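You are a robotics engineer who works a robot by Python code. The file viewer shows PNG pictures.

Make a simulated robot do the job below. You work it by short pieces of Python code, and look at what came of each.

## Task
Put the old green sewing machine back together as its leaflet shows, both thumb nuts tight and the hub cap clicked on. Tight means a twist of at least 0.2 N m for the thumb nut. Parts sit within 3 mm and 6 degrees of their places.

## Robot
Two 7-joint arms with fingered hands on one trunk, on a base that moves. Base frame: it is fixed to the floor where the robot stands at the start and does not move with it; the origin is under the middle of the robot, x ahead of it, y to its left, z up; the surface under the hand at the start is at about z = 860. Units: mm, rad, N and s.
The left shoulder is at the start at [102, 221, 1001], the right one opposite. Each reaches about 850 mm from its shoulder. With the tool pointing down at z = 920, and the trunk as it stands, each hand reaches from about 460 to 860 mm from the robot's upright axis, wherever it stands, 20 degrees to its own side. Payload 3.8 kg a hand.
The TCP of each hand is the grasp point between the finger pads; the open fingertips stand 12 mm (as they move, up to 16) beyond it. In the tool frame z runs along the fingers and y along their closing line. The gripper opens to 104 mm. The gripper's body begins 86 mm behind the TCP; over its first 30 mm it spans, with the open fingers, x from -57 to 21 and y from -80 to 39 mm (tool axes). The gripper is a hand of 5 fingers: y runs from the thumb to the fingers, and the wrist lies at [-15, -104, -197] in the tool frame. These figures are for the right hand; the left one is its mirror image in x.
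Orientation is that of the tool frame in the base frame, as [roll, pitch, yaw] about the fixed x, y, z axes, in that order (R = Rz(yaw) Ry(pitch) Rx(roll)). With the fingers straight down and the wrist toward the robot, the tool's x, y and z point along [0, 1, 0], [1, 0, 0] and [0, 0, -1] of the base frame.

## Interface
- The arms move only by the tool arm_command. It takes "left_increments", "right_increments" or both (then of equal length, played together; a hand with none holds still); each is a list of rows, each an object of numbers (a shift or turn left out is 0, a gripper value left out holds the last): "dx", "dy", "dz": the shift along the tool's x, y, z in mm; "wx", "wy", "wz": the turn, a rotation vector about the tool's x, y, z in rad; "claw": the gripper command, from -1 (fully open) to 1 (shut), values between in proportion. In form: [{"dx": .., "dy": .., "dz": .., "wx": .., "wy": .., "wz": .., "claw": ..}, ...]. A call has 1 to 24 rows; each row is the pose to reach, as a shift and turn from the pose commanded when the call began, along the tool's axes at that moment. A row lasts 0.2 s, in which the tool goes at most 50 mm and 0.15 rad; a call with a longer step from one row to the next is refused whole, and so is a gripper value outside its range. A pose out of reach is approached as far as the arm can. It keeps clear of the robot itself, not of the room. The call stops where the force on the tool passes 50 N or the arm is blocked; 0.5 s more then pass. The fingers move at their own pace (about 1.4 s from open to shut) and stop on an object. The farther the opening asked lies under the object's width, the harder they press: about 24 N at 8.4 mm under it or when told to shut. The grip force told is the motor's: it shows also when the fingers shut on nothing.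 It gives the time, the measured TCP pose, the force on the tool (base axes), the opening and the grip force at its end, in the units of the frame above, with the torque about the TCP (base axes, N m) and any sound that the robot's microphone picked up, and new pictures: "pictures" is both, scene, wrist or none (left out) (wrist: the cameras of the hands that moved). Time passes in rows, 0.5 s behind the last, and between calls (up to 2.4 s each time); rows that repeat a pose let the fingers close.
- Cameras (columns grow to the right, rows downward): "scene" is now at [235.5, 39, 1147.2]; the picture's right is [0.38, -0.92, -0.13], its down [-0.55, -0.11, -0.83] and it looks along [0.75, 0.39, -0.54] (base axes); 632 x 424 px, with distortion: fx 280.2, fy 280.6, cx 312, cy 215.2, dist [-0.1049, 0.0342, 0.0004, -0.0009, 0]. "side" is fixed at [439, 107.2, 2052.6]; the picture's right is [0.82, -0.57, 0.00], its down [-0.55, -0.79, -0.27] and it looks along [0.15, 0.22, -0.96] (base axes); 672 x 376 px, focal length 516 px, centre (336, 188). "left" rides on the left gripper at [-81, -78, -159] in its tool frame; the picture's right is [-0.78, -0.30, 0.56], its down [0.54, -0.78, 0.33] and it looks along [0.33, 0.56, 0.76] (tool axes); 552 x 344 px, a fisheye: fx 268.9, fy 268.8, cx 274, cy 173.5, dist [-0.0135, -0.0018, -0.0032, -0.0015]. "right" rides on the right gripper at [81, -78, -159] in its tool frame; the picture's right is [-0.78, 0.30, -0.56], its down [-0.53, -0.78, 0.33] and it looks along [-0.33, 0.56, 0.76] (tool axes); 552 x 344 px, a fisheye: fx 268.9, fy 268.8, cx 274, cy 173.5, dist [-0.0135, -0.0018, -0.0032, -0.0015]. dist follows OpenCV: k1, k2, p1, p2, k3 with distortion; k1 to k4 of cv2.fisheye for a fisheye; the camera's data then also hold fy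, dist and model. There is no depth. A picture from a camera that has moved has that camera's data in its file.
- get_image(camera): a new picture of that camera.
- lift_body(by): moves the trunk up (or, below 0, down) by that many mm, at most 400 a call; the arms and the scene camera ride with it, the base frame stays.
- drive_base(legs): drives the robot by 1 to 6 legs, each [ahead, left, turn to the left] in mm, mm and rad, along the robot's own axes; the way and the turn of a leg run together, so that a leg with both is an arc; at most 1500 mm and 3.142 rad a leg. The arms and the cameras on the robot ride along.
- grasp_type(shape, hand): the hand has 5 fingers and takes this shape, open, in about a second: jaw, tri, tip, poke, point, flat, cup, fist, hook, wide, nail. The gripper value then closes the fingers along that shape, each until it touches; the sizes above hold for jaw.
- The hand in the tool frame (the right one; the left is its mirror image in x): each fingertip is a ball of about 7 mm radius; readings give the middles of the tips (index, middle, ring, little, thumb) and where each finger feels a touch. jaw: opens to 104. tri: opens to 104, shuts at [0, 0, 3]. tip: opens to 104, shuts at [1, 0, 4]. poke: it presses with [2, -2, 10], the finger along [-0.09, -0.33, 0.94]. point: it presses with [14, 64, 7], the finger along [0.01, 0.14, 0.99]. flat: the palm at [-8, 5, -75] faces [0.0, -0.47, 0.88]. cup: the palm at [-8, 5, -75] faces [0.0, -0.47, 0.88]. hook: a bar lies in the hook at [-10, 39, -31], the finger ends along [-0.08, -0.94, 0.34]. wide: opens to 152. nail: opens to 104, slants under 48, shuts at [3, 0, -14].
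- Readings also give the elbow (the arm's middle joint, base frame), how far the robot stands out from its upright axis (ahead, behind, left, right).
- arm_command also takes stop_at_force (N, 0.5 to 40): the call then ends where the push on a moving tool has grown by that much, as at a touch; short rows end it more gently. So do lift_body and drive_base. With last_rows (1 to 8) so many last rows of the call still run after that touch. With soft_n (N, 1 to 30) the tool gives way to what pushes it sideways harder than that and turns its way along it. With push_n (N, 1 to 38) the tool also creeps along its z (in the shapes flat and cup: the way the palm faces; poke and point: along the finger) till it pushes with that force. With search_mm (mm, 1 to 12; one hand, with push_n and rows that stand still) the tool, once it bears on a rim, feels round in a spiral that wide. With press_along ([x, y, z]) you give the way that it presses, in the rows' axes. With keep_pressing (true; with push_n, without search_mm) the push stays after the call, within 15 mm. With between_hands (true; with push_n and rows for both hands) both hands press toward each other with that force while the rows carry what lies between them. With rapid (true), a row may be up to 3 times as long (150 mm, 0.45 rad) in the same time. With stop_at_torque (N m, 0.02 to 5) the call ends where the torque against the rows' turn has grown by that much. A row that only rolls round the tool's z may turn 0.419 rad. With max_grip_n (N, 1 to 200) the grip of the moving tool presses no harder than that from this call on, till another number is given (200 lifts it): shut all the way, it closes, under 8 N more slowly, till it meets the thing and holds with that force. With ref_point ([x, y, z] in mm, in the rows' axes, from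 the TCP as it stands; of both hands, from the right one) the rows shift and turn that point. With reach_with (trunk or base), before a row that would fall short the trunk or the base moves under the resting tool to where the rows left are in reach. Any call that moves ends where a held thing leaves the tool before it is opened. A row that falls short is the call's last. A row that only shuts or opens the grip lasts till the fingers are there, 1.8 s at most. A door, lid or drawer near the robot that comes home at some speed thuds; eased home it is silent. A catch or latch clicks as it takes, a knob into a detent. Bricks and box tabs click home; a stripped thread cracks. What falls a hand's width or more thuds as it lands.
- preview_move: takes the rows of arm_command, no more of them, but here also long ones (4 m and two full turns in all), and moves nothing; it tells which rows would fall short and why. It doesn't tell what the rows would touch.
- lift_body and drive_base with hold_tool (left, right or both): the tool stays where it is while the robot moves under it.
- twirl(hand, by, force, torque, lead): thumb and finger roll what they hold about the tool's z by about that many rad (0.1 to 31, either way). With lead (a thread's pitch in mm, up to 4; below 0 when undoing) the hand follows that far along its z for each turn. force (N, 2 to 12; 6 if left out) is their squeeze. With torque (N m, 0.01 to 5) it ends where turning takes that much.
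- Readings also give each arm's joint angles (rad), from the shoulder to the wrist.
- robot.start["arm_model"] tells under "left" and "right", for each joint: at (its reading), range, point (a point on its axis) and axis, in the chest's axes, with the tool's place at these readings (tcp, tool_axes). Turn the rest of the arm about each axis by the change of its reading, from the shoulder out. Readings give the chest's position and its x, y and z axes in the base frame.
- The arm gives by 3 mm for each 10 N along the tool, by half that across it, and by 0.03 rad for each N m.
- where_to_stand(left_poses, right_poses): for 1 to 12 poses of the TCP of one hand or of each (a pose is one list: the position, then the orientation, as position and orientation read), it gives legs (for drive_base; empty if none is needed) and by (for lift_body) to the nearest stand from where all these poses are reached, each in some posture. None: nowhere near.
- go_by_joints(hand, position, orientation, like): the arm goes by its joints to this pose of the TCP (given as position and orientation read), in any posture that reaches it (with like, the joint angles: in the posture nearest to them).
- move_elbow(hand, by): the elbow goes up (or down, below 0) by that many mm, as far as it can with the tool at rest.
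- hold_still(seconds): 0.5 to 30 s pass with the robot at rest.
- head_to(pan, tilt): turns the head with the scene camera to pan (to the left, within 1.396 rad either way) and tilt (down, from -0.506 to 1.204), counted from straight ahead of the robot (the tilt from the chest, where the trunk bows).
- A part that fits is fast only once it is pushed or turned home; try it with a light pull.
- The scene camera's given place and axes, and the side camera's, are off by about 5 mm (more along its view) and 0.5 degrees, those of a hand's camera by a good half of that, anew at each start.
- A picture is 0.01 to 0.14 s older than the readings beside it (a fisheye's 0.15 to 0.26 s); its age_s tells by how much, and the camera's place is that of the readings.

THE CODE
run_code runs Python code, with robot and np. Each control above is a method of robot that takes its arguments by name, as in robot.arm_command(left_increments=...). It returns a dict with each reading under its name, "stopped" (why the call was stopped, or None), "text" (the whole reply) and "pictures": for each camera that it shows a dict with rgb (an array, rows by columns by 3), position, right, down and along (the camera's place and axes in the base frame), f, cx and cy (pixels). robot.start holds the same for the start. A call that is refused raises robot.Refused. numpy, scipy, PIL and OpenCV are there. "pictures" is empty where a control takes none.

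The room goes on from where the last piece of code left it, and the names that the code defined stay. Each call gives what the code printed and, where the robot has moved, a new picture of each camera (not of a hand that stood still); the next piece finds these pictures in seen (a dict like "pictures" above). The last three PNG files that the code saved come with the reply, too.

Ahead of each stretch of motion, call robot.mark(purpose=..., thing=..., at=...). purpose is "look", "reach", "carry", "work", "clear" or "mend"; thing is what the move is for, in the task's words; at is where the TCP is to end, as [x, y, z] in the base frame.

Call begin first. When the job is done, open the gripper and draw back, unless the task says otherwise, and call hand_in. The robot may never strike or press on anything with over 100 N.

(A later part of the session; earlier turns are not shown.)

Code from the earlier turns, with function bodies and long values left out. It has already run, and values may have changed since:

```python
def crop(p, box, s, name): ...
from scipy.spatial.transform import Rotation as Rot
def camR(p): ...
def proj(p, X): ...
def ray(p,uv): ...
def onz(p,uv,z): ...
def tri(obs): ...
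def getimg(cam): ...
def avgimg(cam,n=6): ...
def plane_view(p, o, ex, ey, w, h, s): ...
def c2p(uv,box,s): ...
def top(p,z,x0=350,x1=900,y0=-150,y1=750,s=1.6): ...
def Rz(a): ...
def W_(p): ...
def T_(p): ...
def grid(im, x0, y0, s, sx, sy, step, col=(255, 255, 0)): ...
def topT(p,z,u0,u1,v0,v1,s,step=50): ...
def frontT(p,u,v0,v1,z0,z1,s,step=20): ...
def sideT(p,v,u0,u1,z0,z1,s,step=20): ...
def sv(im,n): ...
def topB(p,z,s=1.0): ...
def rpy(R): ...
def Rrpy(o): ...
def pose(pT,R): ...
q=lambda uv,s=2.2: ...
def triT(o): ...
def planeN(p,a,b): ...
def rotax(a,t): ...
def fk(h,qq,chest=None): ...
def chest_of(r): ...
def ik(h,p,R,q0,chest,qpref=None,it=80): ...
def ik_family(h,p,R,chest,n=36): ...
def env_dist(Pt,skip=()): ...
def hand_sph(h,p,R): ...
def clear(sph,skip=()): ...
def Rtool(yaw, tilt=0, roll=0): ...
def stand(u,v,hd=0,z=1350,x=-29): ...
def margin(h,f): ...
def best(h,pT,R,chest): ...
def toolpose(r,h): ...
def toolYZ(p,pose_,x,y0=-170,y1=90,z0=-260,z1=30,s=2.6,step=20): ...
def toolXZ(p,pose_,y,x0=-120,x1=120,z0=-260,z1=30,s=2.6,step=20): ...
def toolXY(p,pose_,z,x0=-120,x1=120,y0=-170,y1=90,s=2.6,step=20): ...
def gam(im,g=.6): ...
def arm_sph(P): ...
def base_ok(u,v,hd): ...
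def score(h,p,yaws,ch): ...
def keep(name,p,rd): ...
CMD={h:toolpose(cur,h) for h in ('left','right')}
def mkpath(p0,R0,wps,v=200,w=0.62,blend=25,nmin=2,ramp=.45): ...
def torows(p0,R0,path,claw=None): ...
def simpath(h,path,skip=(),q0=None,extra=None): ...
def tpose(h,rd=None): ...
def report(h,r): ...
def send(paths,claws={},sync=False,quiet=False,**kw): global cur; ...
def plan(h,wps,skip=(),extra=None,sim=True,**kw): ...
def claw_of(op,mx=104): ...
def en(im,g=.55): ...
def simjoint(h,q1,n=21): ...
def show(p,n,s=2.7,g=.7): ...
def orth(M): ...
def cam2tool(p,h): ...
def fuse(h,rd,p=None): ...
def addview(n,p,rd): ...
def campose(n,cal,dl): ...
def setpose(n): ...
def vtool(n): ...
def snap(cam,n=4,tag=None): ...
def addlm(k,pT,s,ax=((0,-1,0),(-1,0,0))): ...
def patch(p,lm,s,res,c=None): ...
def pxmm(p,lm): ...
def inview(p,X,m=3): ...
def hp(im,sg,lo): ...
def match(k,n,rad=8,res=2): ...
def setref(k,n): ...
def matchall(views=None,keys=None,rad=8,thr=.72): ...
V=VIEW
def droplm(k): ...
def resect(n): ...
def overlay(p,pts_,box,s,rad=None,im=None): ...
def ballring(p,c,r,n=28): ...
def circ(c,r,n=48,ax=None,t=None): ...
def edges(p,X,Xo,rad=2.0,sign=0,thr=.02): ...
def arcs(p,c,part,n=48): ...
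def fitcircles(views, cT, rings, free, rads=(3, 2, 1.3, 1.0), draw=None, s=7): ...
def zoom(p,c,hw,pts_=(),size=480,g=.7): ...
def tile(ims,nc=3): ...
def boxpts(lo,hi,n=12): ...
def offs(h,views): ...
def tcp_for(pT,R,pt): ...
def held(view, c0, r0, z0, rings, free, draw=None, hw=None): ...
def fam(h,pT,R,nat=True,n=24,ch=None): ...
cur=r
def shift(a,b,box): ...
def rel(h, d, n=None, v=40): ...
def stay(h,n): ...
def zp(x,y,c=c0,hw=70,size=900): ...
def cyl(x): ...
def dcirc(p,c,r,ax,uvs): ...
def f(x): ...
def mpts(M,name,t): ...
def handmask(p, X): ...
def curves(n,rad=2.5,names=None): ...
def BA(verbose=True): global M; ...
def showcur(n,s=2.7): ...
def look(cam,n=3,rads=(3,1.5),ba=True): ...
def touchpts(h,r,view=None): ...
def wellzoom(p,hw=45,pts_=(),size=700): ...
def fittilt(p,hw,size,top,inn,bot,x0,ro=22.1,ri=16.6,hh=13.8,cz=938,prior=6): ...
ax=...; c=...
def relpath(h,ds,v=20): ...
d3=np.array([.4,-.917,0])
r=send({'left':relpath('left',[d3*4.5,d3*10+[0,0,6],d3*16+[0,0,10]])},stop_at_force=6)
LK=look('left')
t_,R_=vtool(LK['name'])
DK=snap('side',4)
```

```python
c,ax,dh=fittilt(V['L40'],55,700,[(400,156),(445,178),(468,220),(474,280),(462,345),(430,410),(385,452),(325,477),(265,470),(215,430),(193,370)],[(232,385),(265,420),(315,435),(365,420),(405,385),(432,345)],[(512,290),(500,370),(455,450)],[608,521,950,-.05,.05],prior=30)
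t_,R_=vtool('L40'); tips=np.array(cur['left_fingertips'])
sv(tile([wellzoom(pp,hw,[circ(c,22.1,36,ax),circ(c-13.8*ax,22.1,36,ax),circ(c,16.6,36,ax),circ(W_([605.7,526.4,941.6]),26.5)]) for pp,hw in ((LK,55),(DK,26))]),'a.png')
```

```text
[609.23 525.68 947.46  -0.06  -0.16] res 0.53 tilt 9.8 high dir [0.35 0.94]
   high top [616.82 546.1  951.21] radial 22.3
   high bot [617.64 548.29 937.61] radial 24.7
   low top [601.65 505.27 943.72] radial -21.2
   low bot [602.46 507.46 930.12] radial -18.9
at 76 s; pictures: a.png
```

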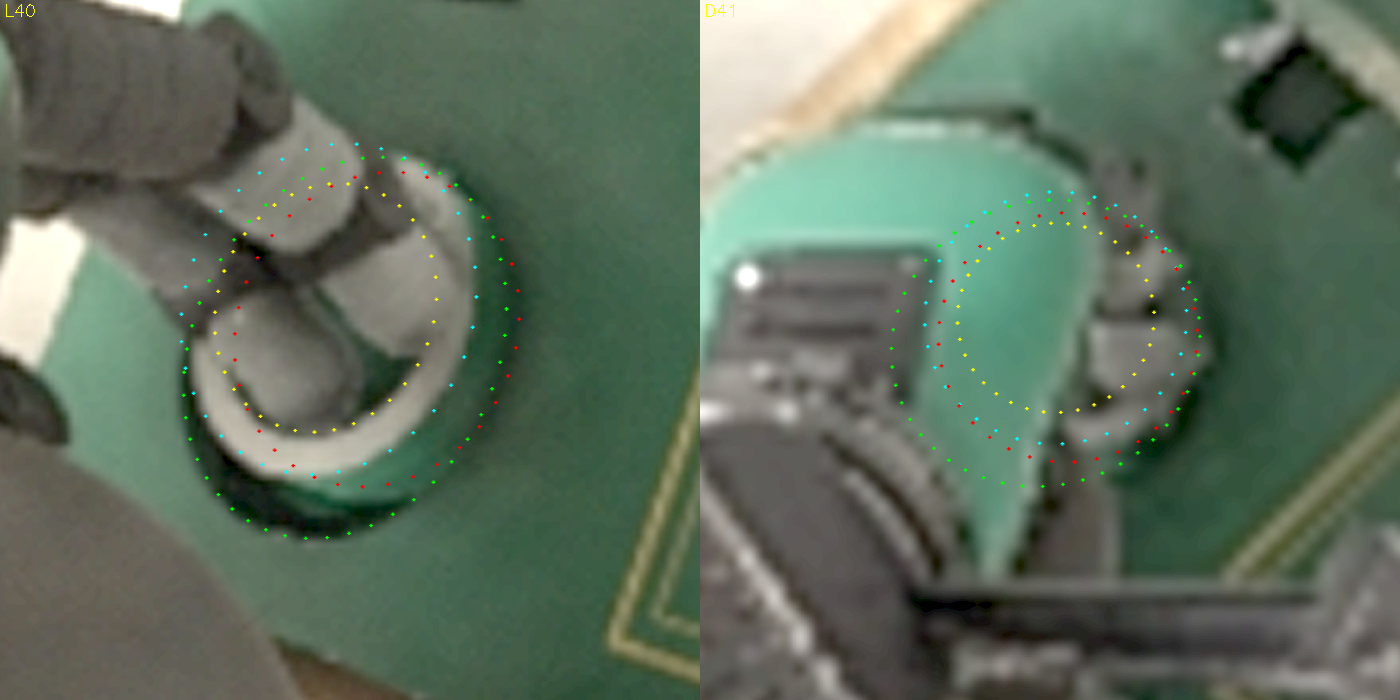

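```python
def about(h,pt,d,rv,n):
    # rows that turn about a tool point pt by rotation vector rv (tool axes) and shift it by d (tray axes)
    p0,R0_=CMD[h]; c=p0+R0_@np.array(pt,float); out=[]
    for i in range(n):
        s=(i+1)/n; R=R0_@Rot.from_rotvec(np.array(rv)*s).as_matrix(); out.append((c+W_(d)*s-R@np.array(pt,float),R))
    return out
pth=about('left',[-9,34,4],[-1.1,2.5,-3.5],[0,np.radians(6),0],4)
print([T_(pth[-1][0]+pth[-1][1]@a) for a in np.array([[-9,34,4],[9,34,4],[0,-34,3.5]])])
r=send({'left':pth},stop_at_force=5)
r=send({'left':stay('left',5)},push_n=3,keep_pressing=True,sync=True)
LK=look('left'); t_,R_=vtool(LK['name']); print('ball',[T_(t_+R_@a) for a in np.array(r['left_fingertips'])[[0,1,4]]],r['left_fingertips'],touchpts('left',r,LK['name'])); DK=snap('side',4)
sv(tile([wellzoom(pp,hw,[circ(W_([605.7,526.4,941.6]),26.5)]) for pp,hw in ((LK,55),(DK,26))]),'a.png')
```

```text
[array([612.27, 513.24, 948.42]), array([599.51, 525.79, 950.3 ]), array([558.24, 471.  , 949.82])]
left t=77.0 T [582.87 491.64 951.6 ] yaw 45.3 z [-0.08  0.08 -0.99] F [-0.24  2.11  1.3 ] Tq [ 0.01 -0.    0.09] open 52.3 grip 0.1 stop: None | cmd-meas [-0.52  3.34  1.72] 0.45
    {'left_touch': [[-14.5, 30.0, 3.6], None, None, None, None], "left joints allow a turn about the tool's z of": [4.887, -0.175]}
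left t=78.2 T [582.17 492.21 950.5 ] yaw 45.1 z [-0.07  0.08 -0.99] F [ 0.47 -0.21  1.3 ] Tq [ 0.   -0.04 -0.01] open 52.3 grip 0.1 stop: None | cmd-meas [0.17 2.77 2.82] 0.68
    {'left_mean force': [-0.17, 0.47, 2.35], 'left_still pressing with': 3, 'left_touch': [[-13.1, 33.0, 8.8], None, None, None, None], 'right_mean force': [-0.01, -0.14, 0.11], "left joints allow a turn about the tool's z of": [4.887, -0.175]}
view L42
 tcp [581.69 493.3  950.81] cmd-act [ 0.49 -1.1  -0.31] tilt [-69.48  79.98] pts 6 crv 119
ball [array([610.61, 512.13, 946.78]), array([598.75, 524.01, 947.86]), array([557.72, 469.22, 947.03])] [[-7.7, 33.7, 3.5], [9.1, 33.8, 4.2], [24.5, -6.3, -55.5], [36.0, -7.4, -62.1], [-0.3, -34.0, 3.5]] [array([613.56, 508.28, 940.94]), None, None, None, None]
view D43
at 78 s; pictures: scene, left, side, a.png
```

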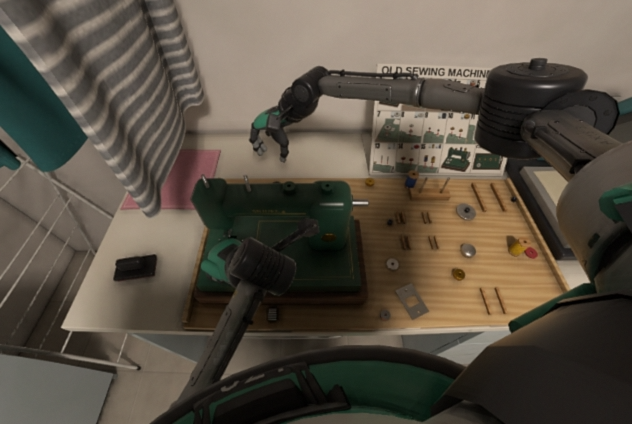

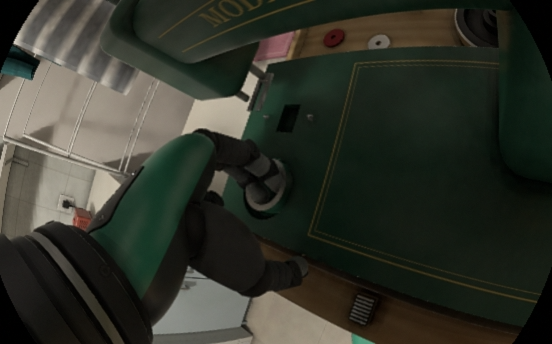

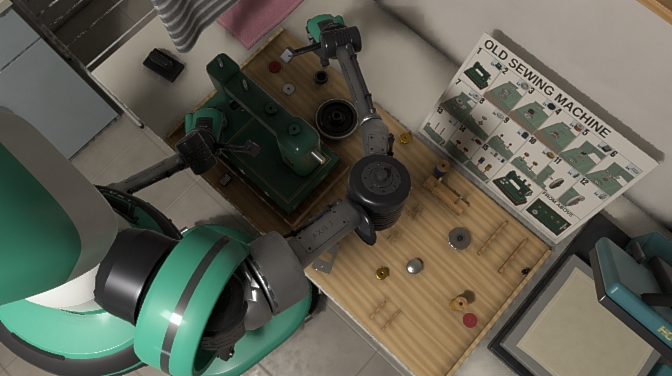

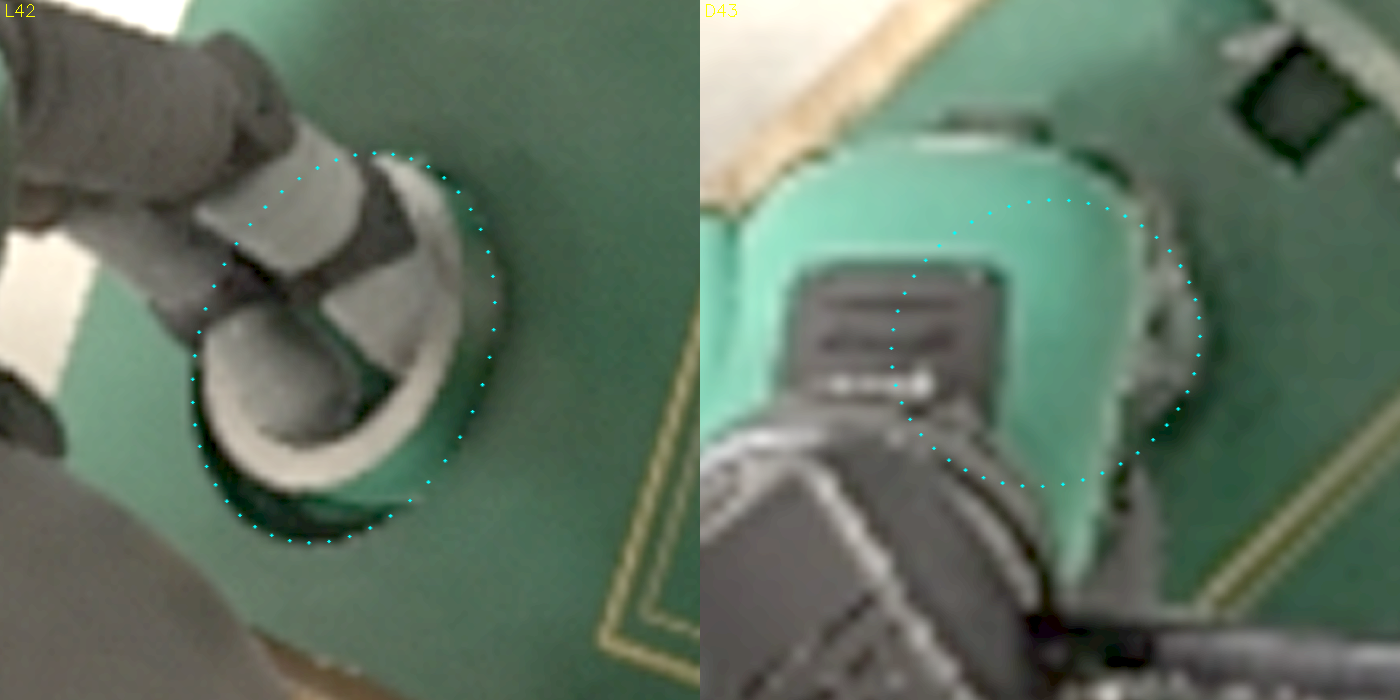

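```python
TOP=[(385,155),(425,175),(452,215),(463,280),(455,345),(430,405),(385,458),(330,487),(280,485),(235,455),(206,400)]; INN=[(260,428),(300,446),(345,437),(385,405),(410,372)]
c,ax,dh=fittilt(V['L42'],55,700,TOP,INN,[],[608,522,950,-.01,.01],prior=3)
for z_ in (947,948.5,950,951.5):
    f_=fitcircles(['L42'],[608,523+(950-z_)*.9],{'top':[22.1,z_,(-200,-20),-1],'in':[16.6,z_,(-190,-110),1]},['u','v'],draw='a.png' if z_==950 else None)
```

```text
[608.25 521.67 949.09  -0.01  -0.01] res 0.14 tilt 1.1 high dir [0.64 0.77]
   high top [622.42 538.63 949.52] radial 20.1
   high bot [622.6  538.83 935.72] radial 20.4
   low top [594.08 504.72 948.66] radial -24.1
   low bot [594.25 504.93 934.86] radial -23.8
{'u': 607.95, 'v': 523.41} n 33 med 0.28
{'u': 607.95, 'v': 522.13} n 33 med 0.22
{'u': 607.96, 'v': 520.85} n 33 med 0.19
{'u': 607.99, 'v': 519.54} n 34 med 0.21
at 78 s; pictures: a.png
```

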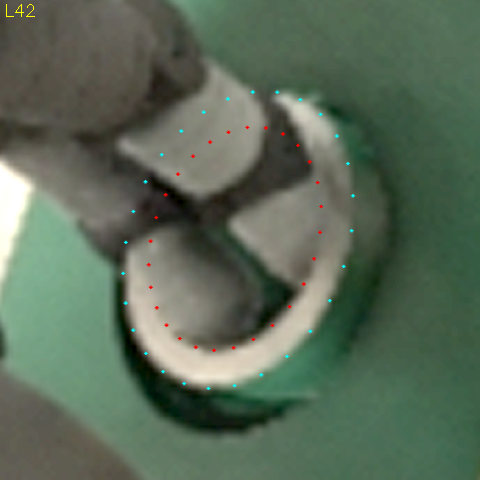

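```python
d=np.array([-2.25,4.05,0])*1.12
pth=rel('left',d,2); r=send({'left':pth+[pth[-1]]*4},push_n=3,keep_pressing=True,sync=True)
LK=look('left'); t_,R_=vtool(LK['name']); print('ball',[T_(t_+R_@a) for a in np.array(r['left_fingertips'])[[0,1,4]]],r['left_fingertips'],touchpts('left',r,LK['name']))
sv(tile([wellzoom(pp,hw,[circ(W_([605.7,526.4,941.6]),26.5)]) for pp,hw in ((LK,55),)]),'a.png')
```

```text
left t=79.8 T [578.09 498.16 949.2 ] yaw 45.4 z [-0.07  0.08 -0.99] F [-1.72  1.93  1.7 ] Tq [ 0.06 -0.06  0.12] open 52.3 grip 0.0 stop: None | cmd-meas [ 1.56 -1.42  1.3 ] 0.4
    {'left_mean force': [-0.77, 1.05, 1.33], 'left_still pressing with': 3, 'left_touch': [[-14.2, 35.9, 5.0], None, None, None, None], 'right_mean force': [0.1, 0.3, 0.03], "left joints allow a turn about the tool's z of": [4.887, -0.175]}
view L44
 tcp [578.09 498.4  949.3 ] cmd-act [ 0.   -0.24 -0.1 ] tilt [-75.23  79.8 ] pts 4 crv 122
ball [array([607.28, 516.13, 944.69]), array([595.07, 529.15, 946.26]), array([554.16, 474.26, 945.65])] [[-8.8, 33.1, 3.8], [9.1, 33.8, 4.2], [24.5, -6.3, -55.5], [36.0, -7.4, -62.1], [-0.3, -34.0, 3.5]] [array([612.98, 514.45, 942.92]), None, None, None, None]
at 80 s; pictures: scene, left, side, a.png
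```

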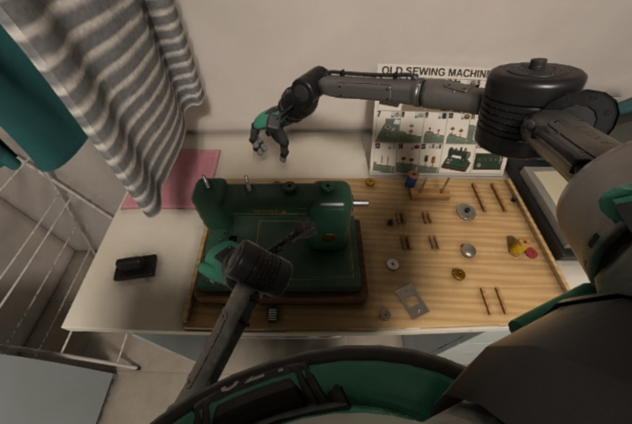

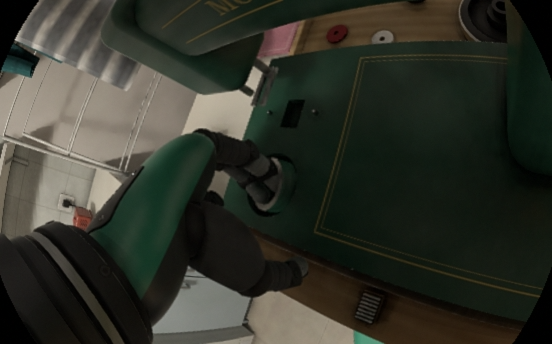

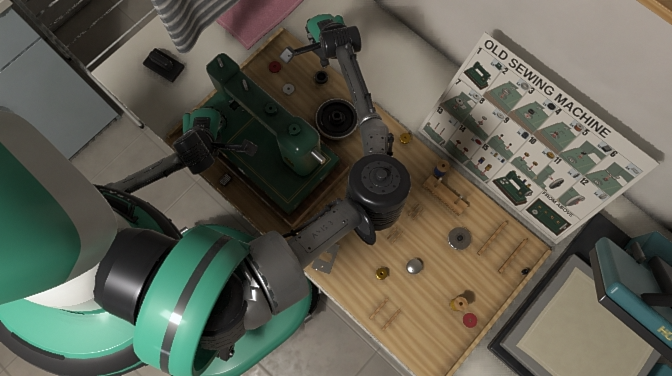

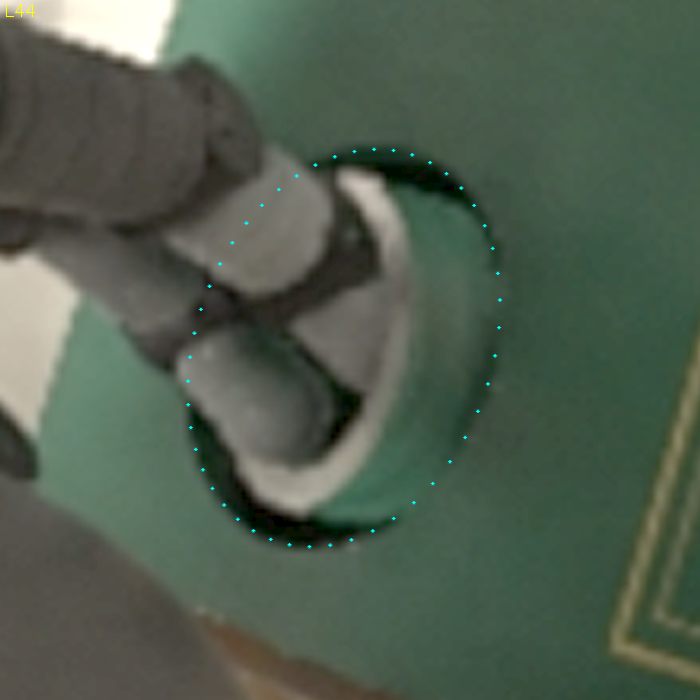

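```python
c,ax,dh=fittilt(V['L44'],55,700,[(350,168),(383,180),(405,225),(412,290),(403,360),(383,425),(350,480),(305,514),(265,505),(238,475)],[(290,466),(330,452),(358,415),(378,360)],[(440,192),(475,215)],[605.5,528,942,-.2,.2],prior=2)
DK=snap('side',4)
sv(tile([wellzoom(pp,hw,[circ(c,22.1,36,ax),circ(c-13.8*ax,22.1,36,ax),circ(c,16.6,36,ax),circ(W_([605.7,526.4,934.3]),22.4)]) for pp,hw in ((LK,45),(DK,26))]),'a.png')
```

```text
[605.36 526.25 945.92  -0.11   0.25] res 0.3 tilt 15.4 high dir [ 0.41 -0.91]
   high top [614.01 506.78 951.78] radial 21.3
   high bot [615.49 503.43 938.48] radial 25.0
   low top [596.72 545.73 940.05] radial -21.3
   low bot [598.2  542.38 926.74] radial -17.6
view D45
at 80 s; pictures: a.png
```

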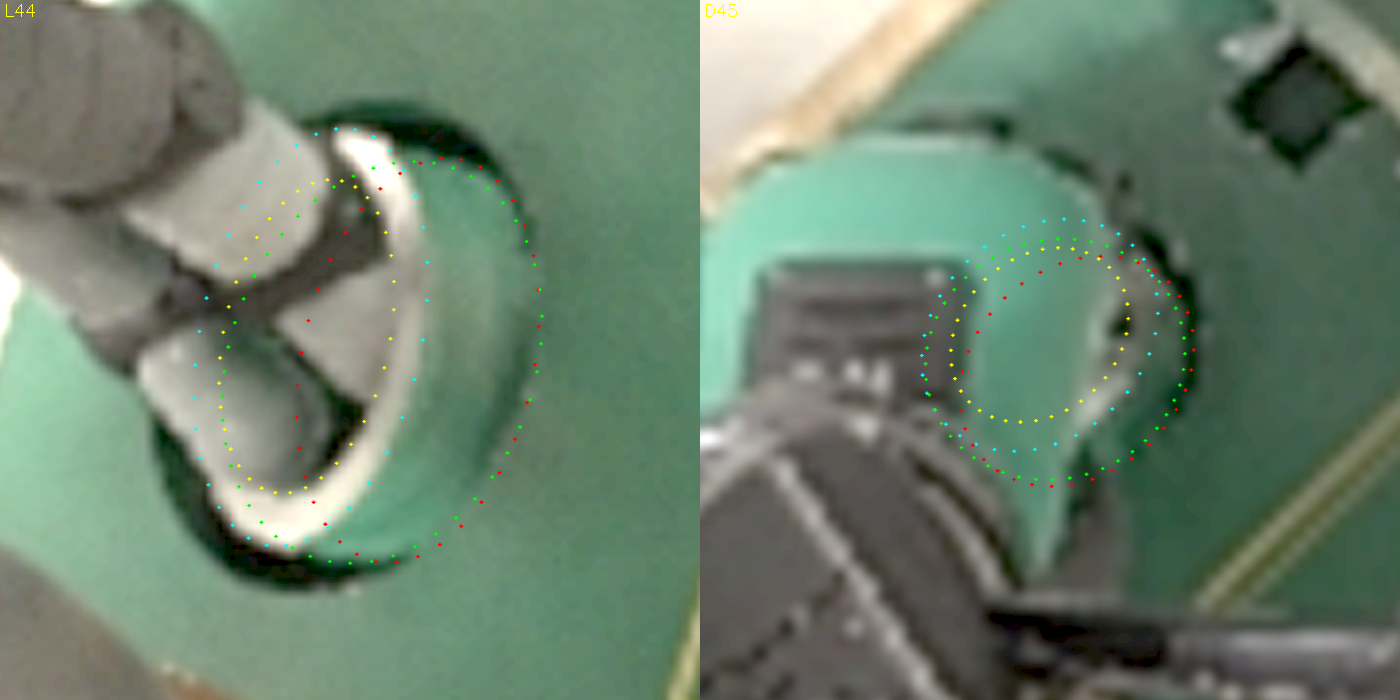

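```python
d3=np.array([.42,-.907,0]); bnow=np.array([607.4,516.2,944.8]); tgt=np.array([605.7,526.4,959.5])+d3*17
r=send({'left':relpath('left',[[-.3,1.5,5],[.5,1.2,10.5],tgt-bnow],v=25)})
LK=look('left'); t_,R_=vtool(LK['name']); print('ball',[T_(t_+R_@a) for a in np.array(r['left_fingertips'])[[0,1,4]]],tgt,touchpts('left',r,LK['name']))
sv(tile([wellzoom(pp,hw,[circ(c,22.1,36,ax)]) for pp,hw in ((LK,45),)]),'a.png')
```

```text
left t=81.3 T [583.49 493.04 962.  ] yaw 45.2 z [-0.07  0.08 -0.99] F [0.13 0.59 0.5 ] Tq [-0.01  0.02  0.  ] open 51.5 grip 0.0 stop: None | cmd-meas [ 0.04 -0.09  1.9 ] 0.27
    {'left_touch': [[-12.6, 34.0, 9.6], None, None, None, None], "left joints allow a turn about the tool's z of": [4.887, -0.175]}
view L46
 tcp [583.69 492.24 961.3 ] cmd-act [-0.16  0.7   2.6 ] tilt [-76.    79.49] pts 4 crv 121
ball [array([611.69, 508.86, 956.36]), array([600.73, 522.95, 958.22]), array([559.7 , 468.16, 957.68])] [612.84 510.98 959.5 ] [array([615.79, 508.35, 950.47]), None, None, None, None]
at 82 s; pictures: scene, left, side, a.png
```

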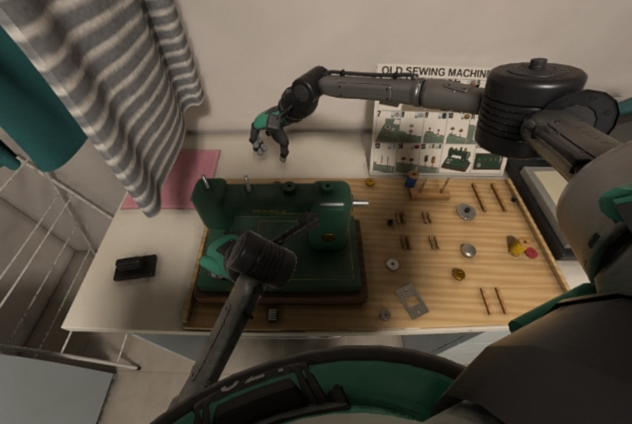

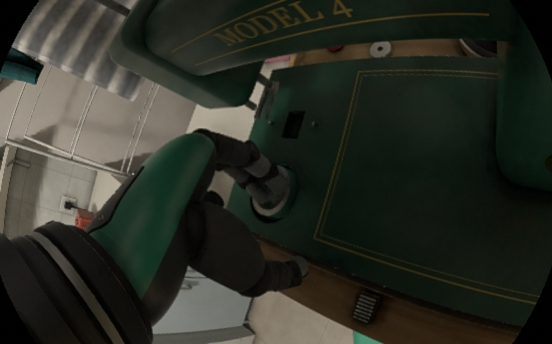

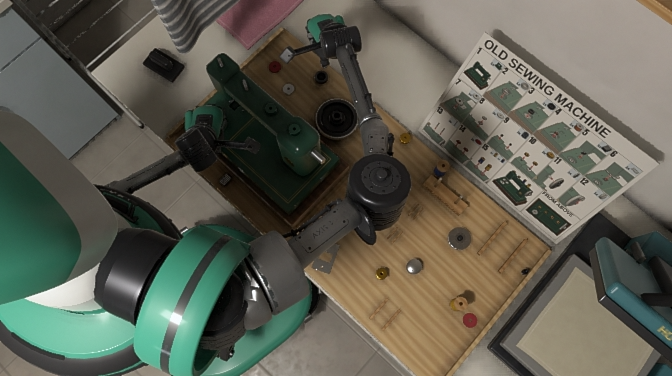

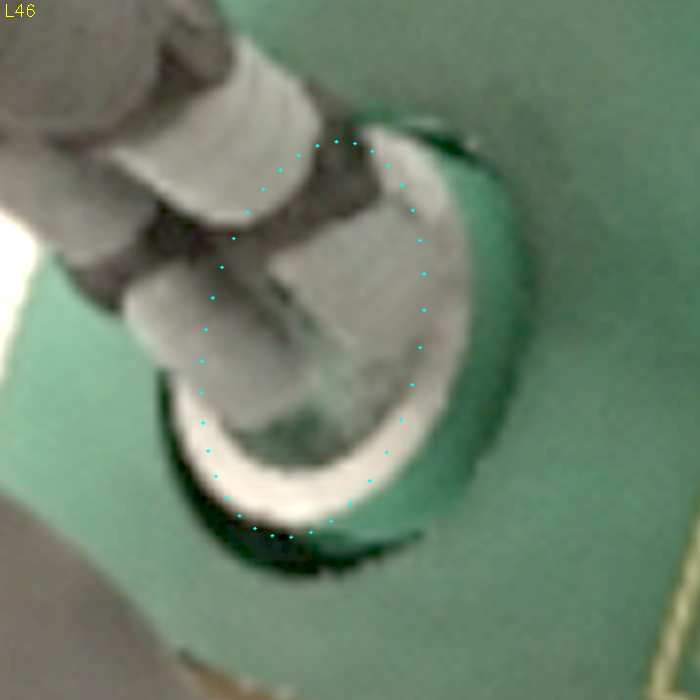

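```python
TOP=[(375,126),(425,140),(458,195),(470,290),(458,380),(425,450),(370,505),(300,528),(235,505),(190,445),(172,385)]; INN=[(222,425),(260,460),(305,468),(355,452),(400,410)]
c,ax,dh=fittilt(V['L46'],45,700,TOP,INN,[],[608,522,950,-.01,.01],prior=2)
DK=snap('side',5)
sv(tile([wellzoom(pp,hw,[circ(c,22.1,36,ax),circ(c-13.8*ax,22.1,36,ax),circ(c,16.6,36,ax),circ(W_([605.7,526.4,941.6]),26.5)]) for pp,hw in ((LK,45),(DK,26))]),'a.png'); print(r['left_fingertips'])
```

```text
[607.39 521.54 950.2   -0.05   0.02] res 0.34 tilt 2.8 high dir [ 0.91 -0.41]
   high top [627.49 512.41 951.3 ] radial 25.6
   high bot [628.11 512.13 937.52] radial 26.3
   low top [587.3  530.67 949.11] radial -18.5
   low bot [587.92 530.39 935.32] radial -17.8
view D47
[[-8.7, 31.5, 4.1], [9.1, 33.8, 4.2], [24.5, -6.3, -55.5], [36.0, -7.4, -62.1], [-0.3, -34.0, 3.5]]
at 82 s; pictures: a.png
```

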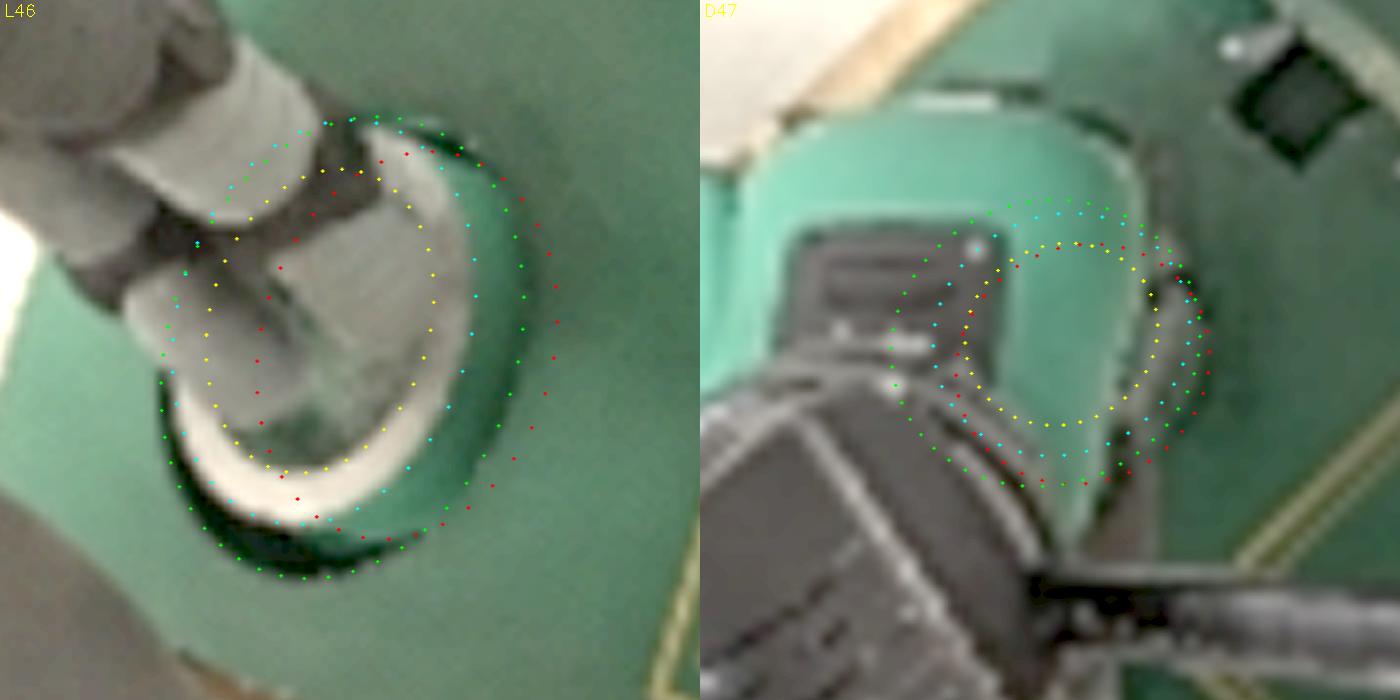

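```python
pL=snap('left',3); pD=snap('side',3); pS=snap('scene',3)
show(pL,'a.png',2.2)
sv(tile([wellzoom(pL,60,size=600),wellzoom(pD,22,size=600),wellzoom(pS,30,size=600)]),'b.png')
show(pS,'c.png',2.0)
print({k:v for k,v in cur.items() if k.startswith('left')})
```

```text
view L48
view D49
view S50
{'left_position': [459.7, 610.1, 962.0], 'left_orientation': [3.138, -0.109, 2.584], 'left_wrist_force': [0.0, 0.6, 0.5], 'left_torque': [-0.01, 0.02, 0.0], 'left_opening': 51.5, 'left_finger_force': 0.0, 'left_shape': 'tri', 'left_fingertips': [[-8.7, 31.5, 4.1], [9.1, 33.8, 4.2], [24.5, -6.3, -55.5], [36.0, -7.4, -62.1], [-0.3, -34.0, 3.5]], 'left_touch': [[-12.6, 34.0, 9.6], None, None, None, None], 'left_joint angles': [0.019, 0.04, -0.838, 1.995, -0.63, -1.808, 1.037], 'left_elbow': [109.5, 601.7, 1059.8], "left joints allow a turn about the tool's z of": [4.887, -0.175]}
at 82 s; pictures: a.png, b.png, c.png
```

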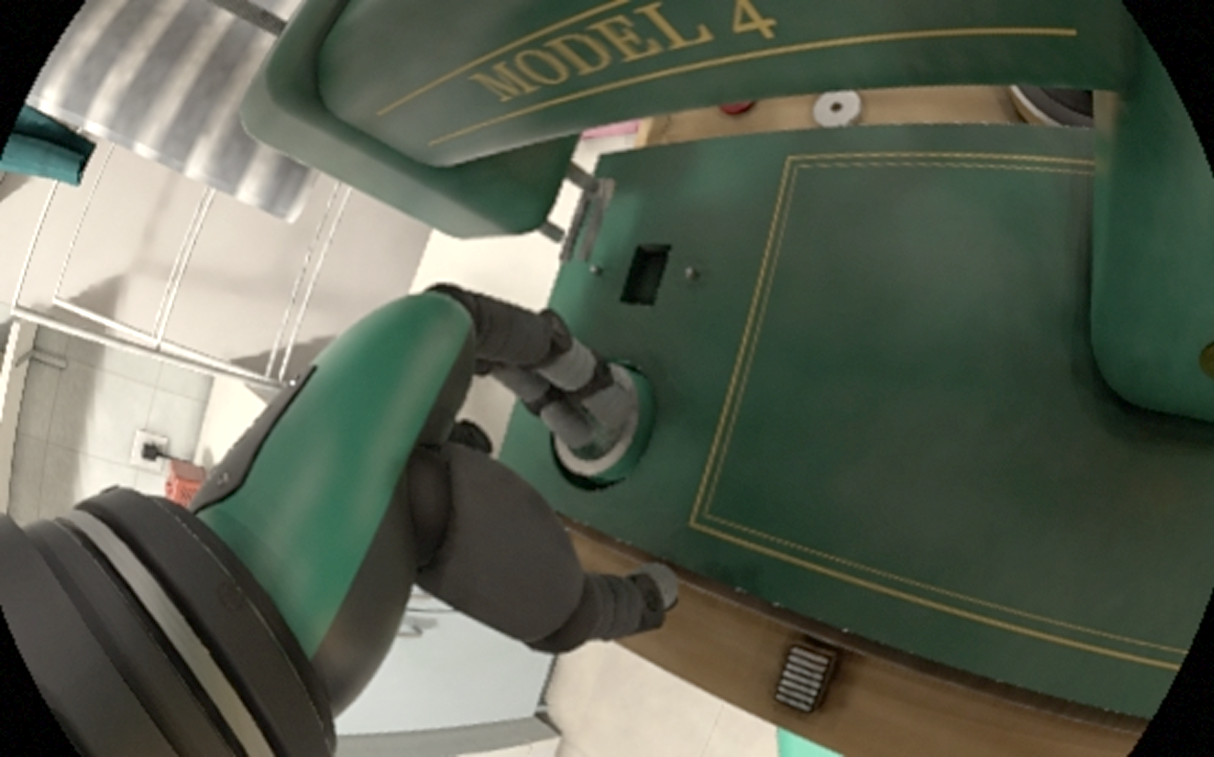

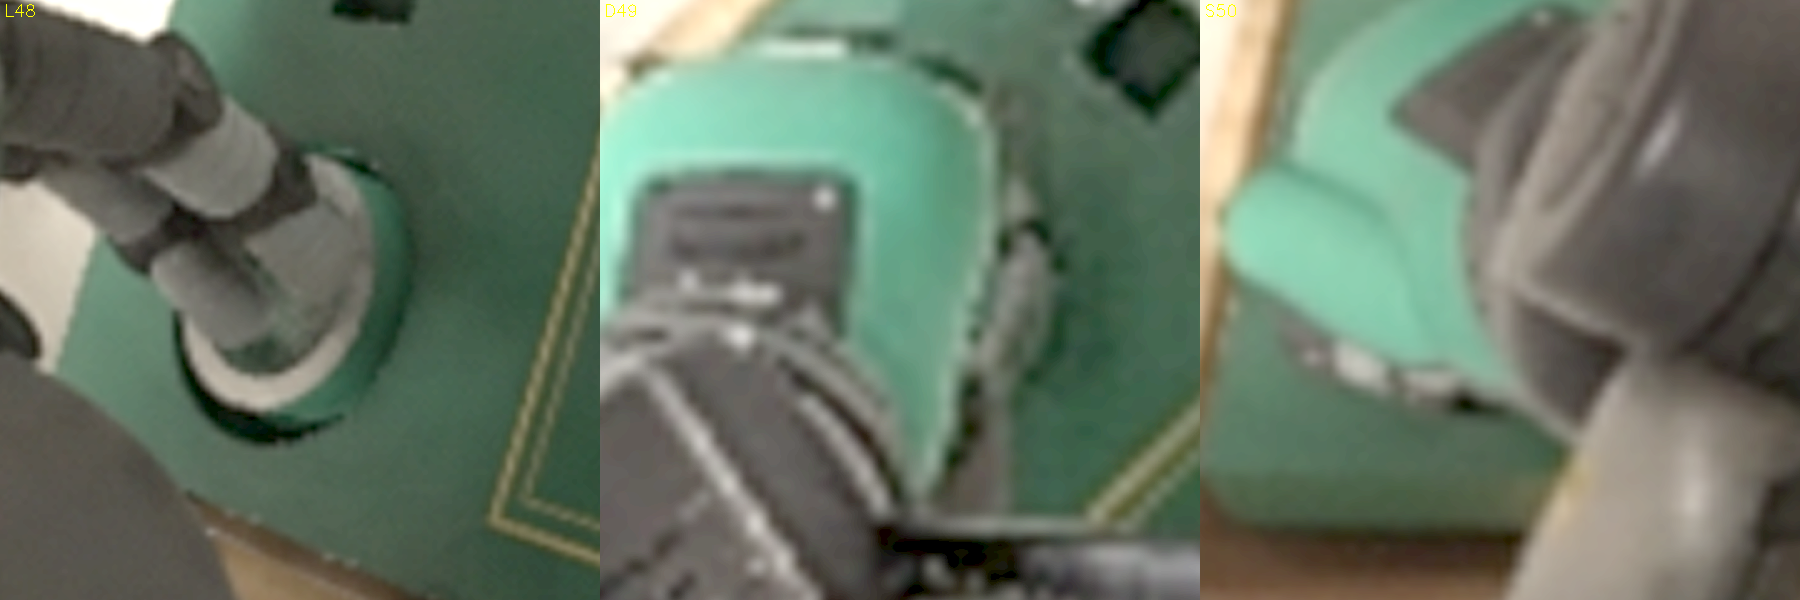

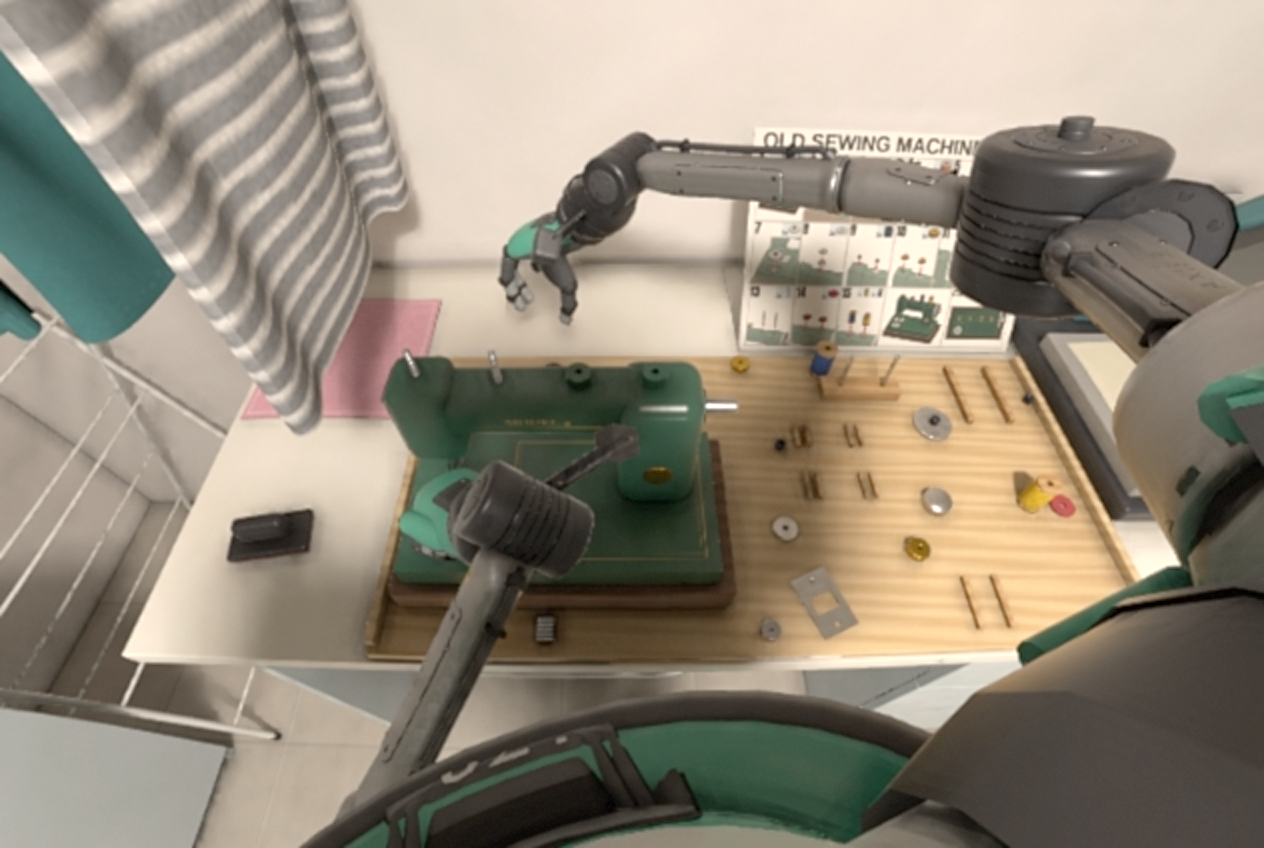

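```python
print('CMD',T_(CMD['left'][0]),'meas',T_(cur['left_position']))
def down(h): return (CMD[h][1].T@np.array([0,0,-1.])).round(4).tolist()
def tips(h,r=None,view=None):
    r=r or cur; t_,R_=vtool(view) if view else toolpose(r,h)
    return np.array([T_(t_+R_@np.array(a)) for a in r[h+'_fingertips']])
robot.mark(purpose='mend',thing='hook race',at=W_([588,488,960]).tolist())
path=rel('left',[4.3,-4.6,-1.5],4); path+= [path[-1]]*2
r=send({'left':path},push_n=2,keep_pressing=True,press_along=down('left'))
print(r['text'][:900])
pL=look('left'); print(tips('left',view=pL['name'])[[0,1,4]]); print(touchpts('left',r,pL['name']))
sv(wellzoom(pL,50,size=800),'a.png')
```

```text
CMD [583.53 492.94 963.9 ] meas [583.49 493.04 962.  ]
left t=83.0 T [586.9  489.08 959.  ] yaw 45.4 z [-0.07  0.08 -0.99] F [-2.68  2.66  1.4 ] Tq [ 0.07 -0.02  0.14] open 52.2 grip 0.0 stop: None | cmd-meas [ 0.93 -0.74  3.4 ] 0.08
    {'left_mean force': [-3.24, 2.2, 2.55], 'left_still pressing with': 2, 'left_touch': [[-11.6, 34.7, 11.2], None, None, None, None], 'right_mean force': [-0.04, -0.35, 0.11], "left joints allow a turn about the tool's z of": [4.887, -0.175]}
clock: 83.0
left_position: [463.9, 607.0, 959.0]
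left_orientation: [3.136, -0.11, 2.588]
left_wrist_force: [-3.2, 2.0, 1.4]
left_mean force: [-3.24, 2.2, 2.55]
left_still pressing with: 2
left_torque: [0.07, 0.0, 0.14]
left_opening: 52.2
left_finger_force: 0.0
left_shape: tri
left_fingertips: [[-7.8, 33.7, 3.9], [9.1, 33.8, 4.2], [24.5, -6.3, -55.5], [36.0, -7.4, -62.1], [-0.3, -34.0, 3.5]]
left_touch: [[-11.6, 34.7, 11.2], -, -, -, -]
left_joint angles: [0.026, 0.024, -0.843, 1.972, -0.639, -1.806, 1.045]
left_elbow: [113.7, 601.1, 1058.8]
right_position: [759.5, 635.0, 1000.2]
right_orientation: [-3.137, -0.001, 2.838]
right_wrist_force: [0.0, 0.0, -0.6]
right_mean force: [-0.04, -0.35, 0.11]
right_torque: [0.04, -0.02, -0.01]
right_opening: 45.0
right_finger_force: 0.1
right_shape: tri
right_fingertips: [[9.1, 29.6, 4.1], [-9.4, 30.2, 4.5], [-24.9, -6.6, -55.2], [-36.4, -7.8, -62.4], 
view L51
 tcp [587.03 488.83 960.23] cmd-act [ 0.8  -0.49  2.17] tilt [-75.05  80.32] pts 3 crv 117
[[615.88 507.77 955.66]
 [603.93 519.63 957.22]
 [563.17 464.64 956.56]]
[array([618.73, 506.43, 947.99]), None, None, None, None]
at 83 s; pictures: scene, left, side, a.png
```

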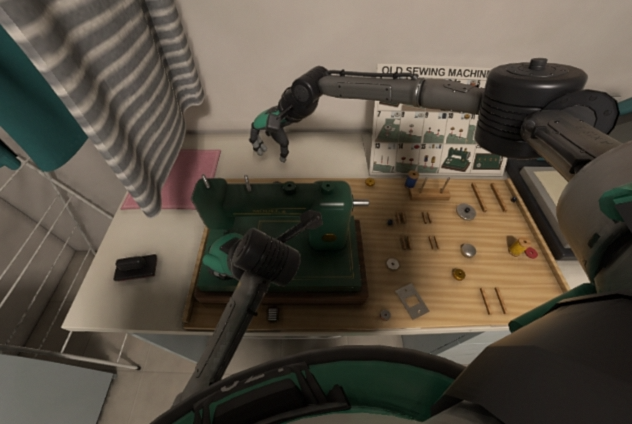

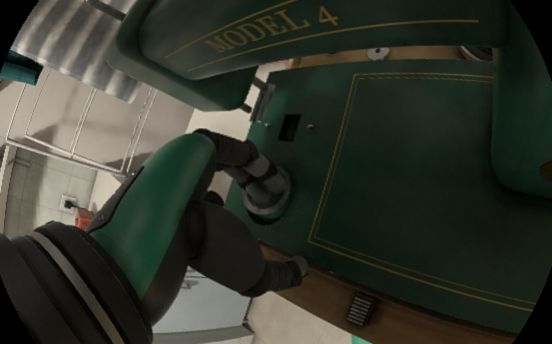

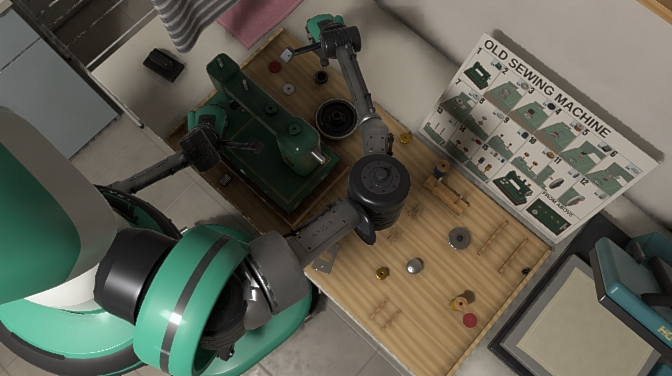

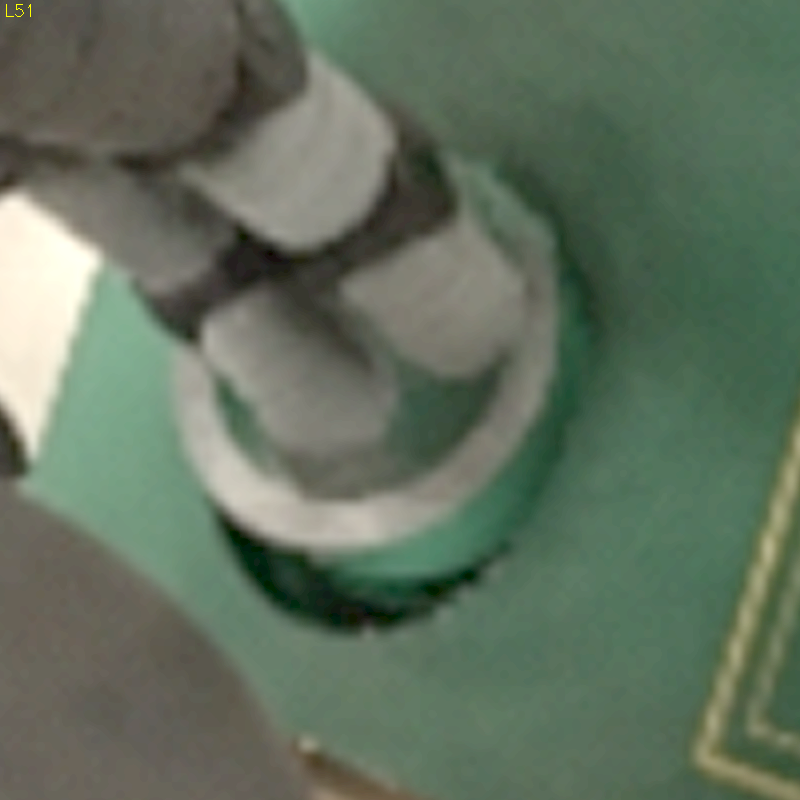

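```python
p=V['L51']
top=[(172,400),(185,462),(222,512),(275,542),(330,551),(400,540),(470,497),(525,430),(555,350),(556,270),(530,210)]
inn=[(213,400),(235,452),(280,487),(335,499),(400,485),(455,447),(497,390)]
bot=[(370,588),(430,588),(490,553),(545,490),(580,410),(592,340)]
c,ax,dh=fittilt(p,50,800,top,inn,bot,[607.7,522.4,948,0,0])
sv(wellzoom(p,50,[circ(c,22.1,40,ax),circ(c,16.6,40,ax),circ(c-13.8*ax,22.1,40,ax),circ(W_([605.7,526.4,941.6]),26.5,40)],size=800),'a.png')
```

```text
[609.5  521.72 951.94   0.22  -0.3 ] res 0.4 tilt 21.2 high dir [-0.59  0.81]
   high top [597.33 538.34 959.94] radial 14.6
   high bot [594.38 542.37 947.07] radial 19.6
   low top [621.68 505.1  943.94] radial -26.6
   low bot [618.73 509.13 931.08] radial -21.6
at 83 s; pictures: a.png
```

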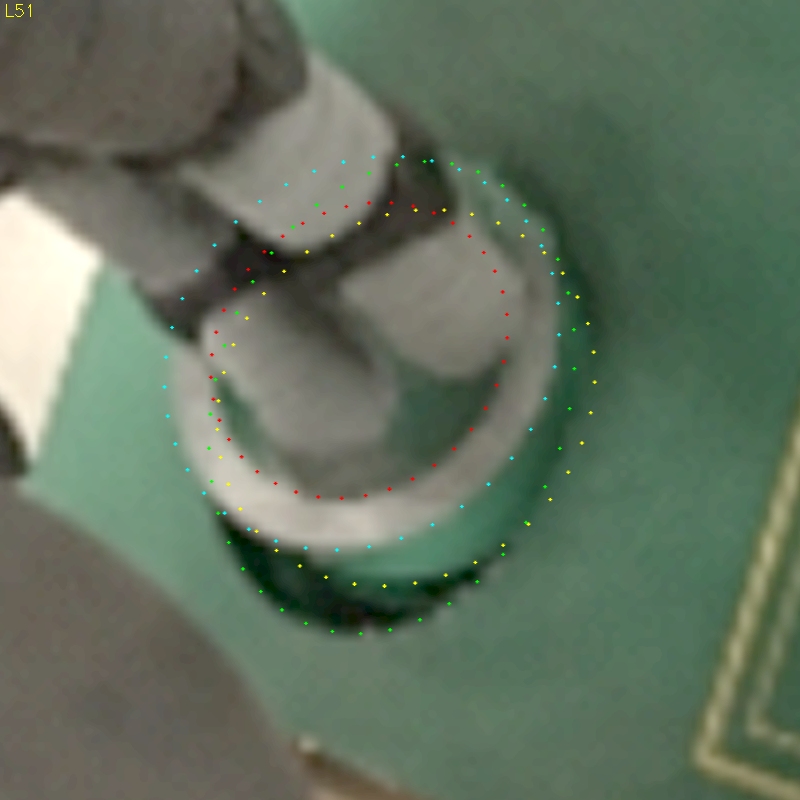

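```python
print('CMD',T_(CMD['left'][0]))
din=np.array([-.56,.83,0])
path=rel('left',din*6.3,7); path+= [path[-1]]*2
r=send({'left':path},push_n=2.5,keep_pressing=True,press_along=down('left'))
print(r['left_fingertips'])
pL=look('left'); print(tips('left',view=pL['name'])[[0,1,4]]); print(touchpts('left',r,pL['name']))
sv(wellzoom(pL,50,size=800),'a.png')
```

```text
CMD [587.83 488.34 962.4 ]
left t=85.3 T [583.85 494.18 957.1 ] yaw 45.1 z [-0.08  0.08 -0.99] F [-0.16 -0.27  0.7 ] Tq [0.   0.   0.01] open 52.3 grip 0.0 stop: None | cmd-meas [ 0.45 -0.61  5.3 ] 0.44
    {'left_mean force': [0.39, 0.74, 0.47], 'left_still pressing with': 2.5, 'left_touch': [[-13.7, 31.0, 6.7], None, None, None, None], 'right_mean force': [-0.03, 0.22, 0.01], "left joints allow a turn about the tool's z of": [4.887, -0.175]}
[[-8.3, 32.2, 3.3], [9.1, 33.8, 4.2], [24.5, -6.3, -55.5], [36.0, -7.4, -62.1], [-0.3, -34.0, 3.5]]
view L52
 tcp [584.11 493.47 958.  ] cmd-act [-0.26  0.71 -0.9 ] tilt [-74.6   79.53] pts 4 crv 123
[[612.39 510.8  953.95]
 [601.16 524.18 954.96]
 [560.14 469.39 954.36]]
[array([615.11, 506.45, 949.98]), None, None, None, None]
at 85 s; pictures: scene, left, side, a.png
```

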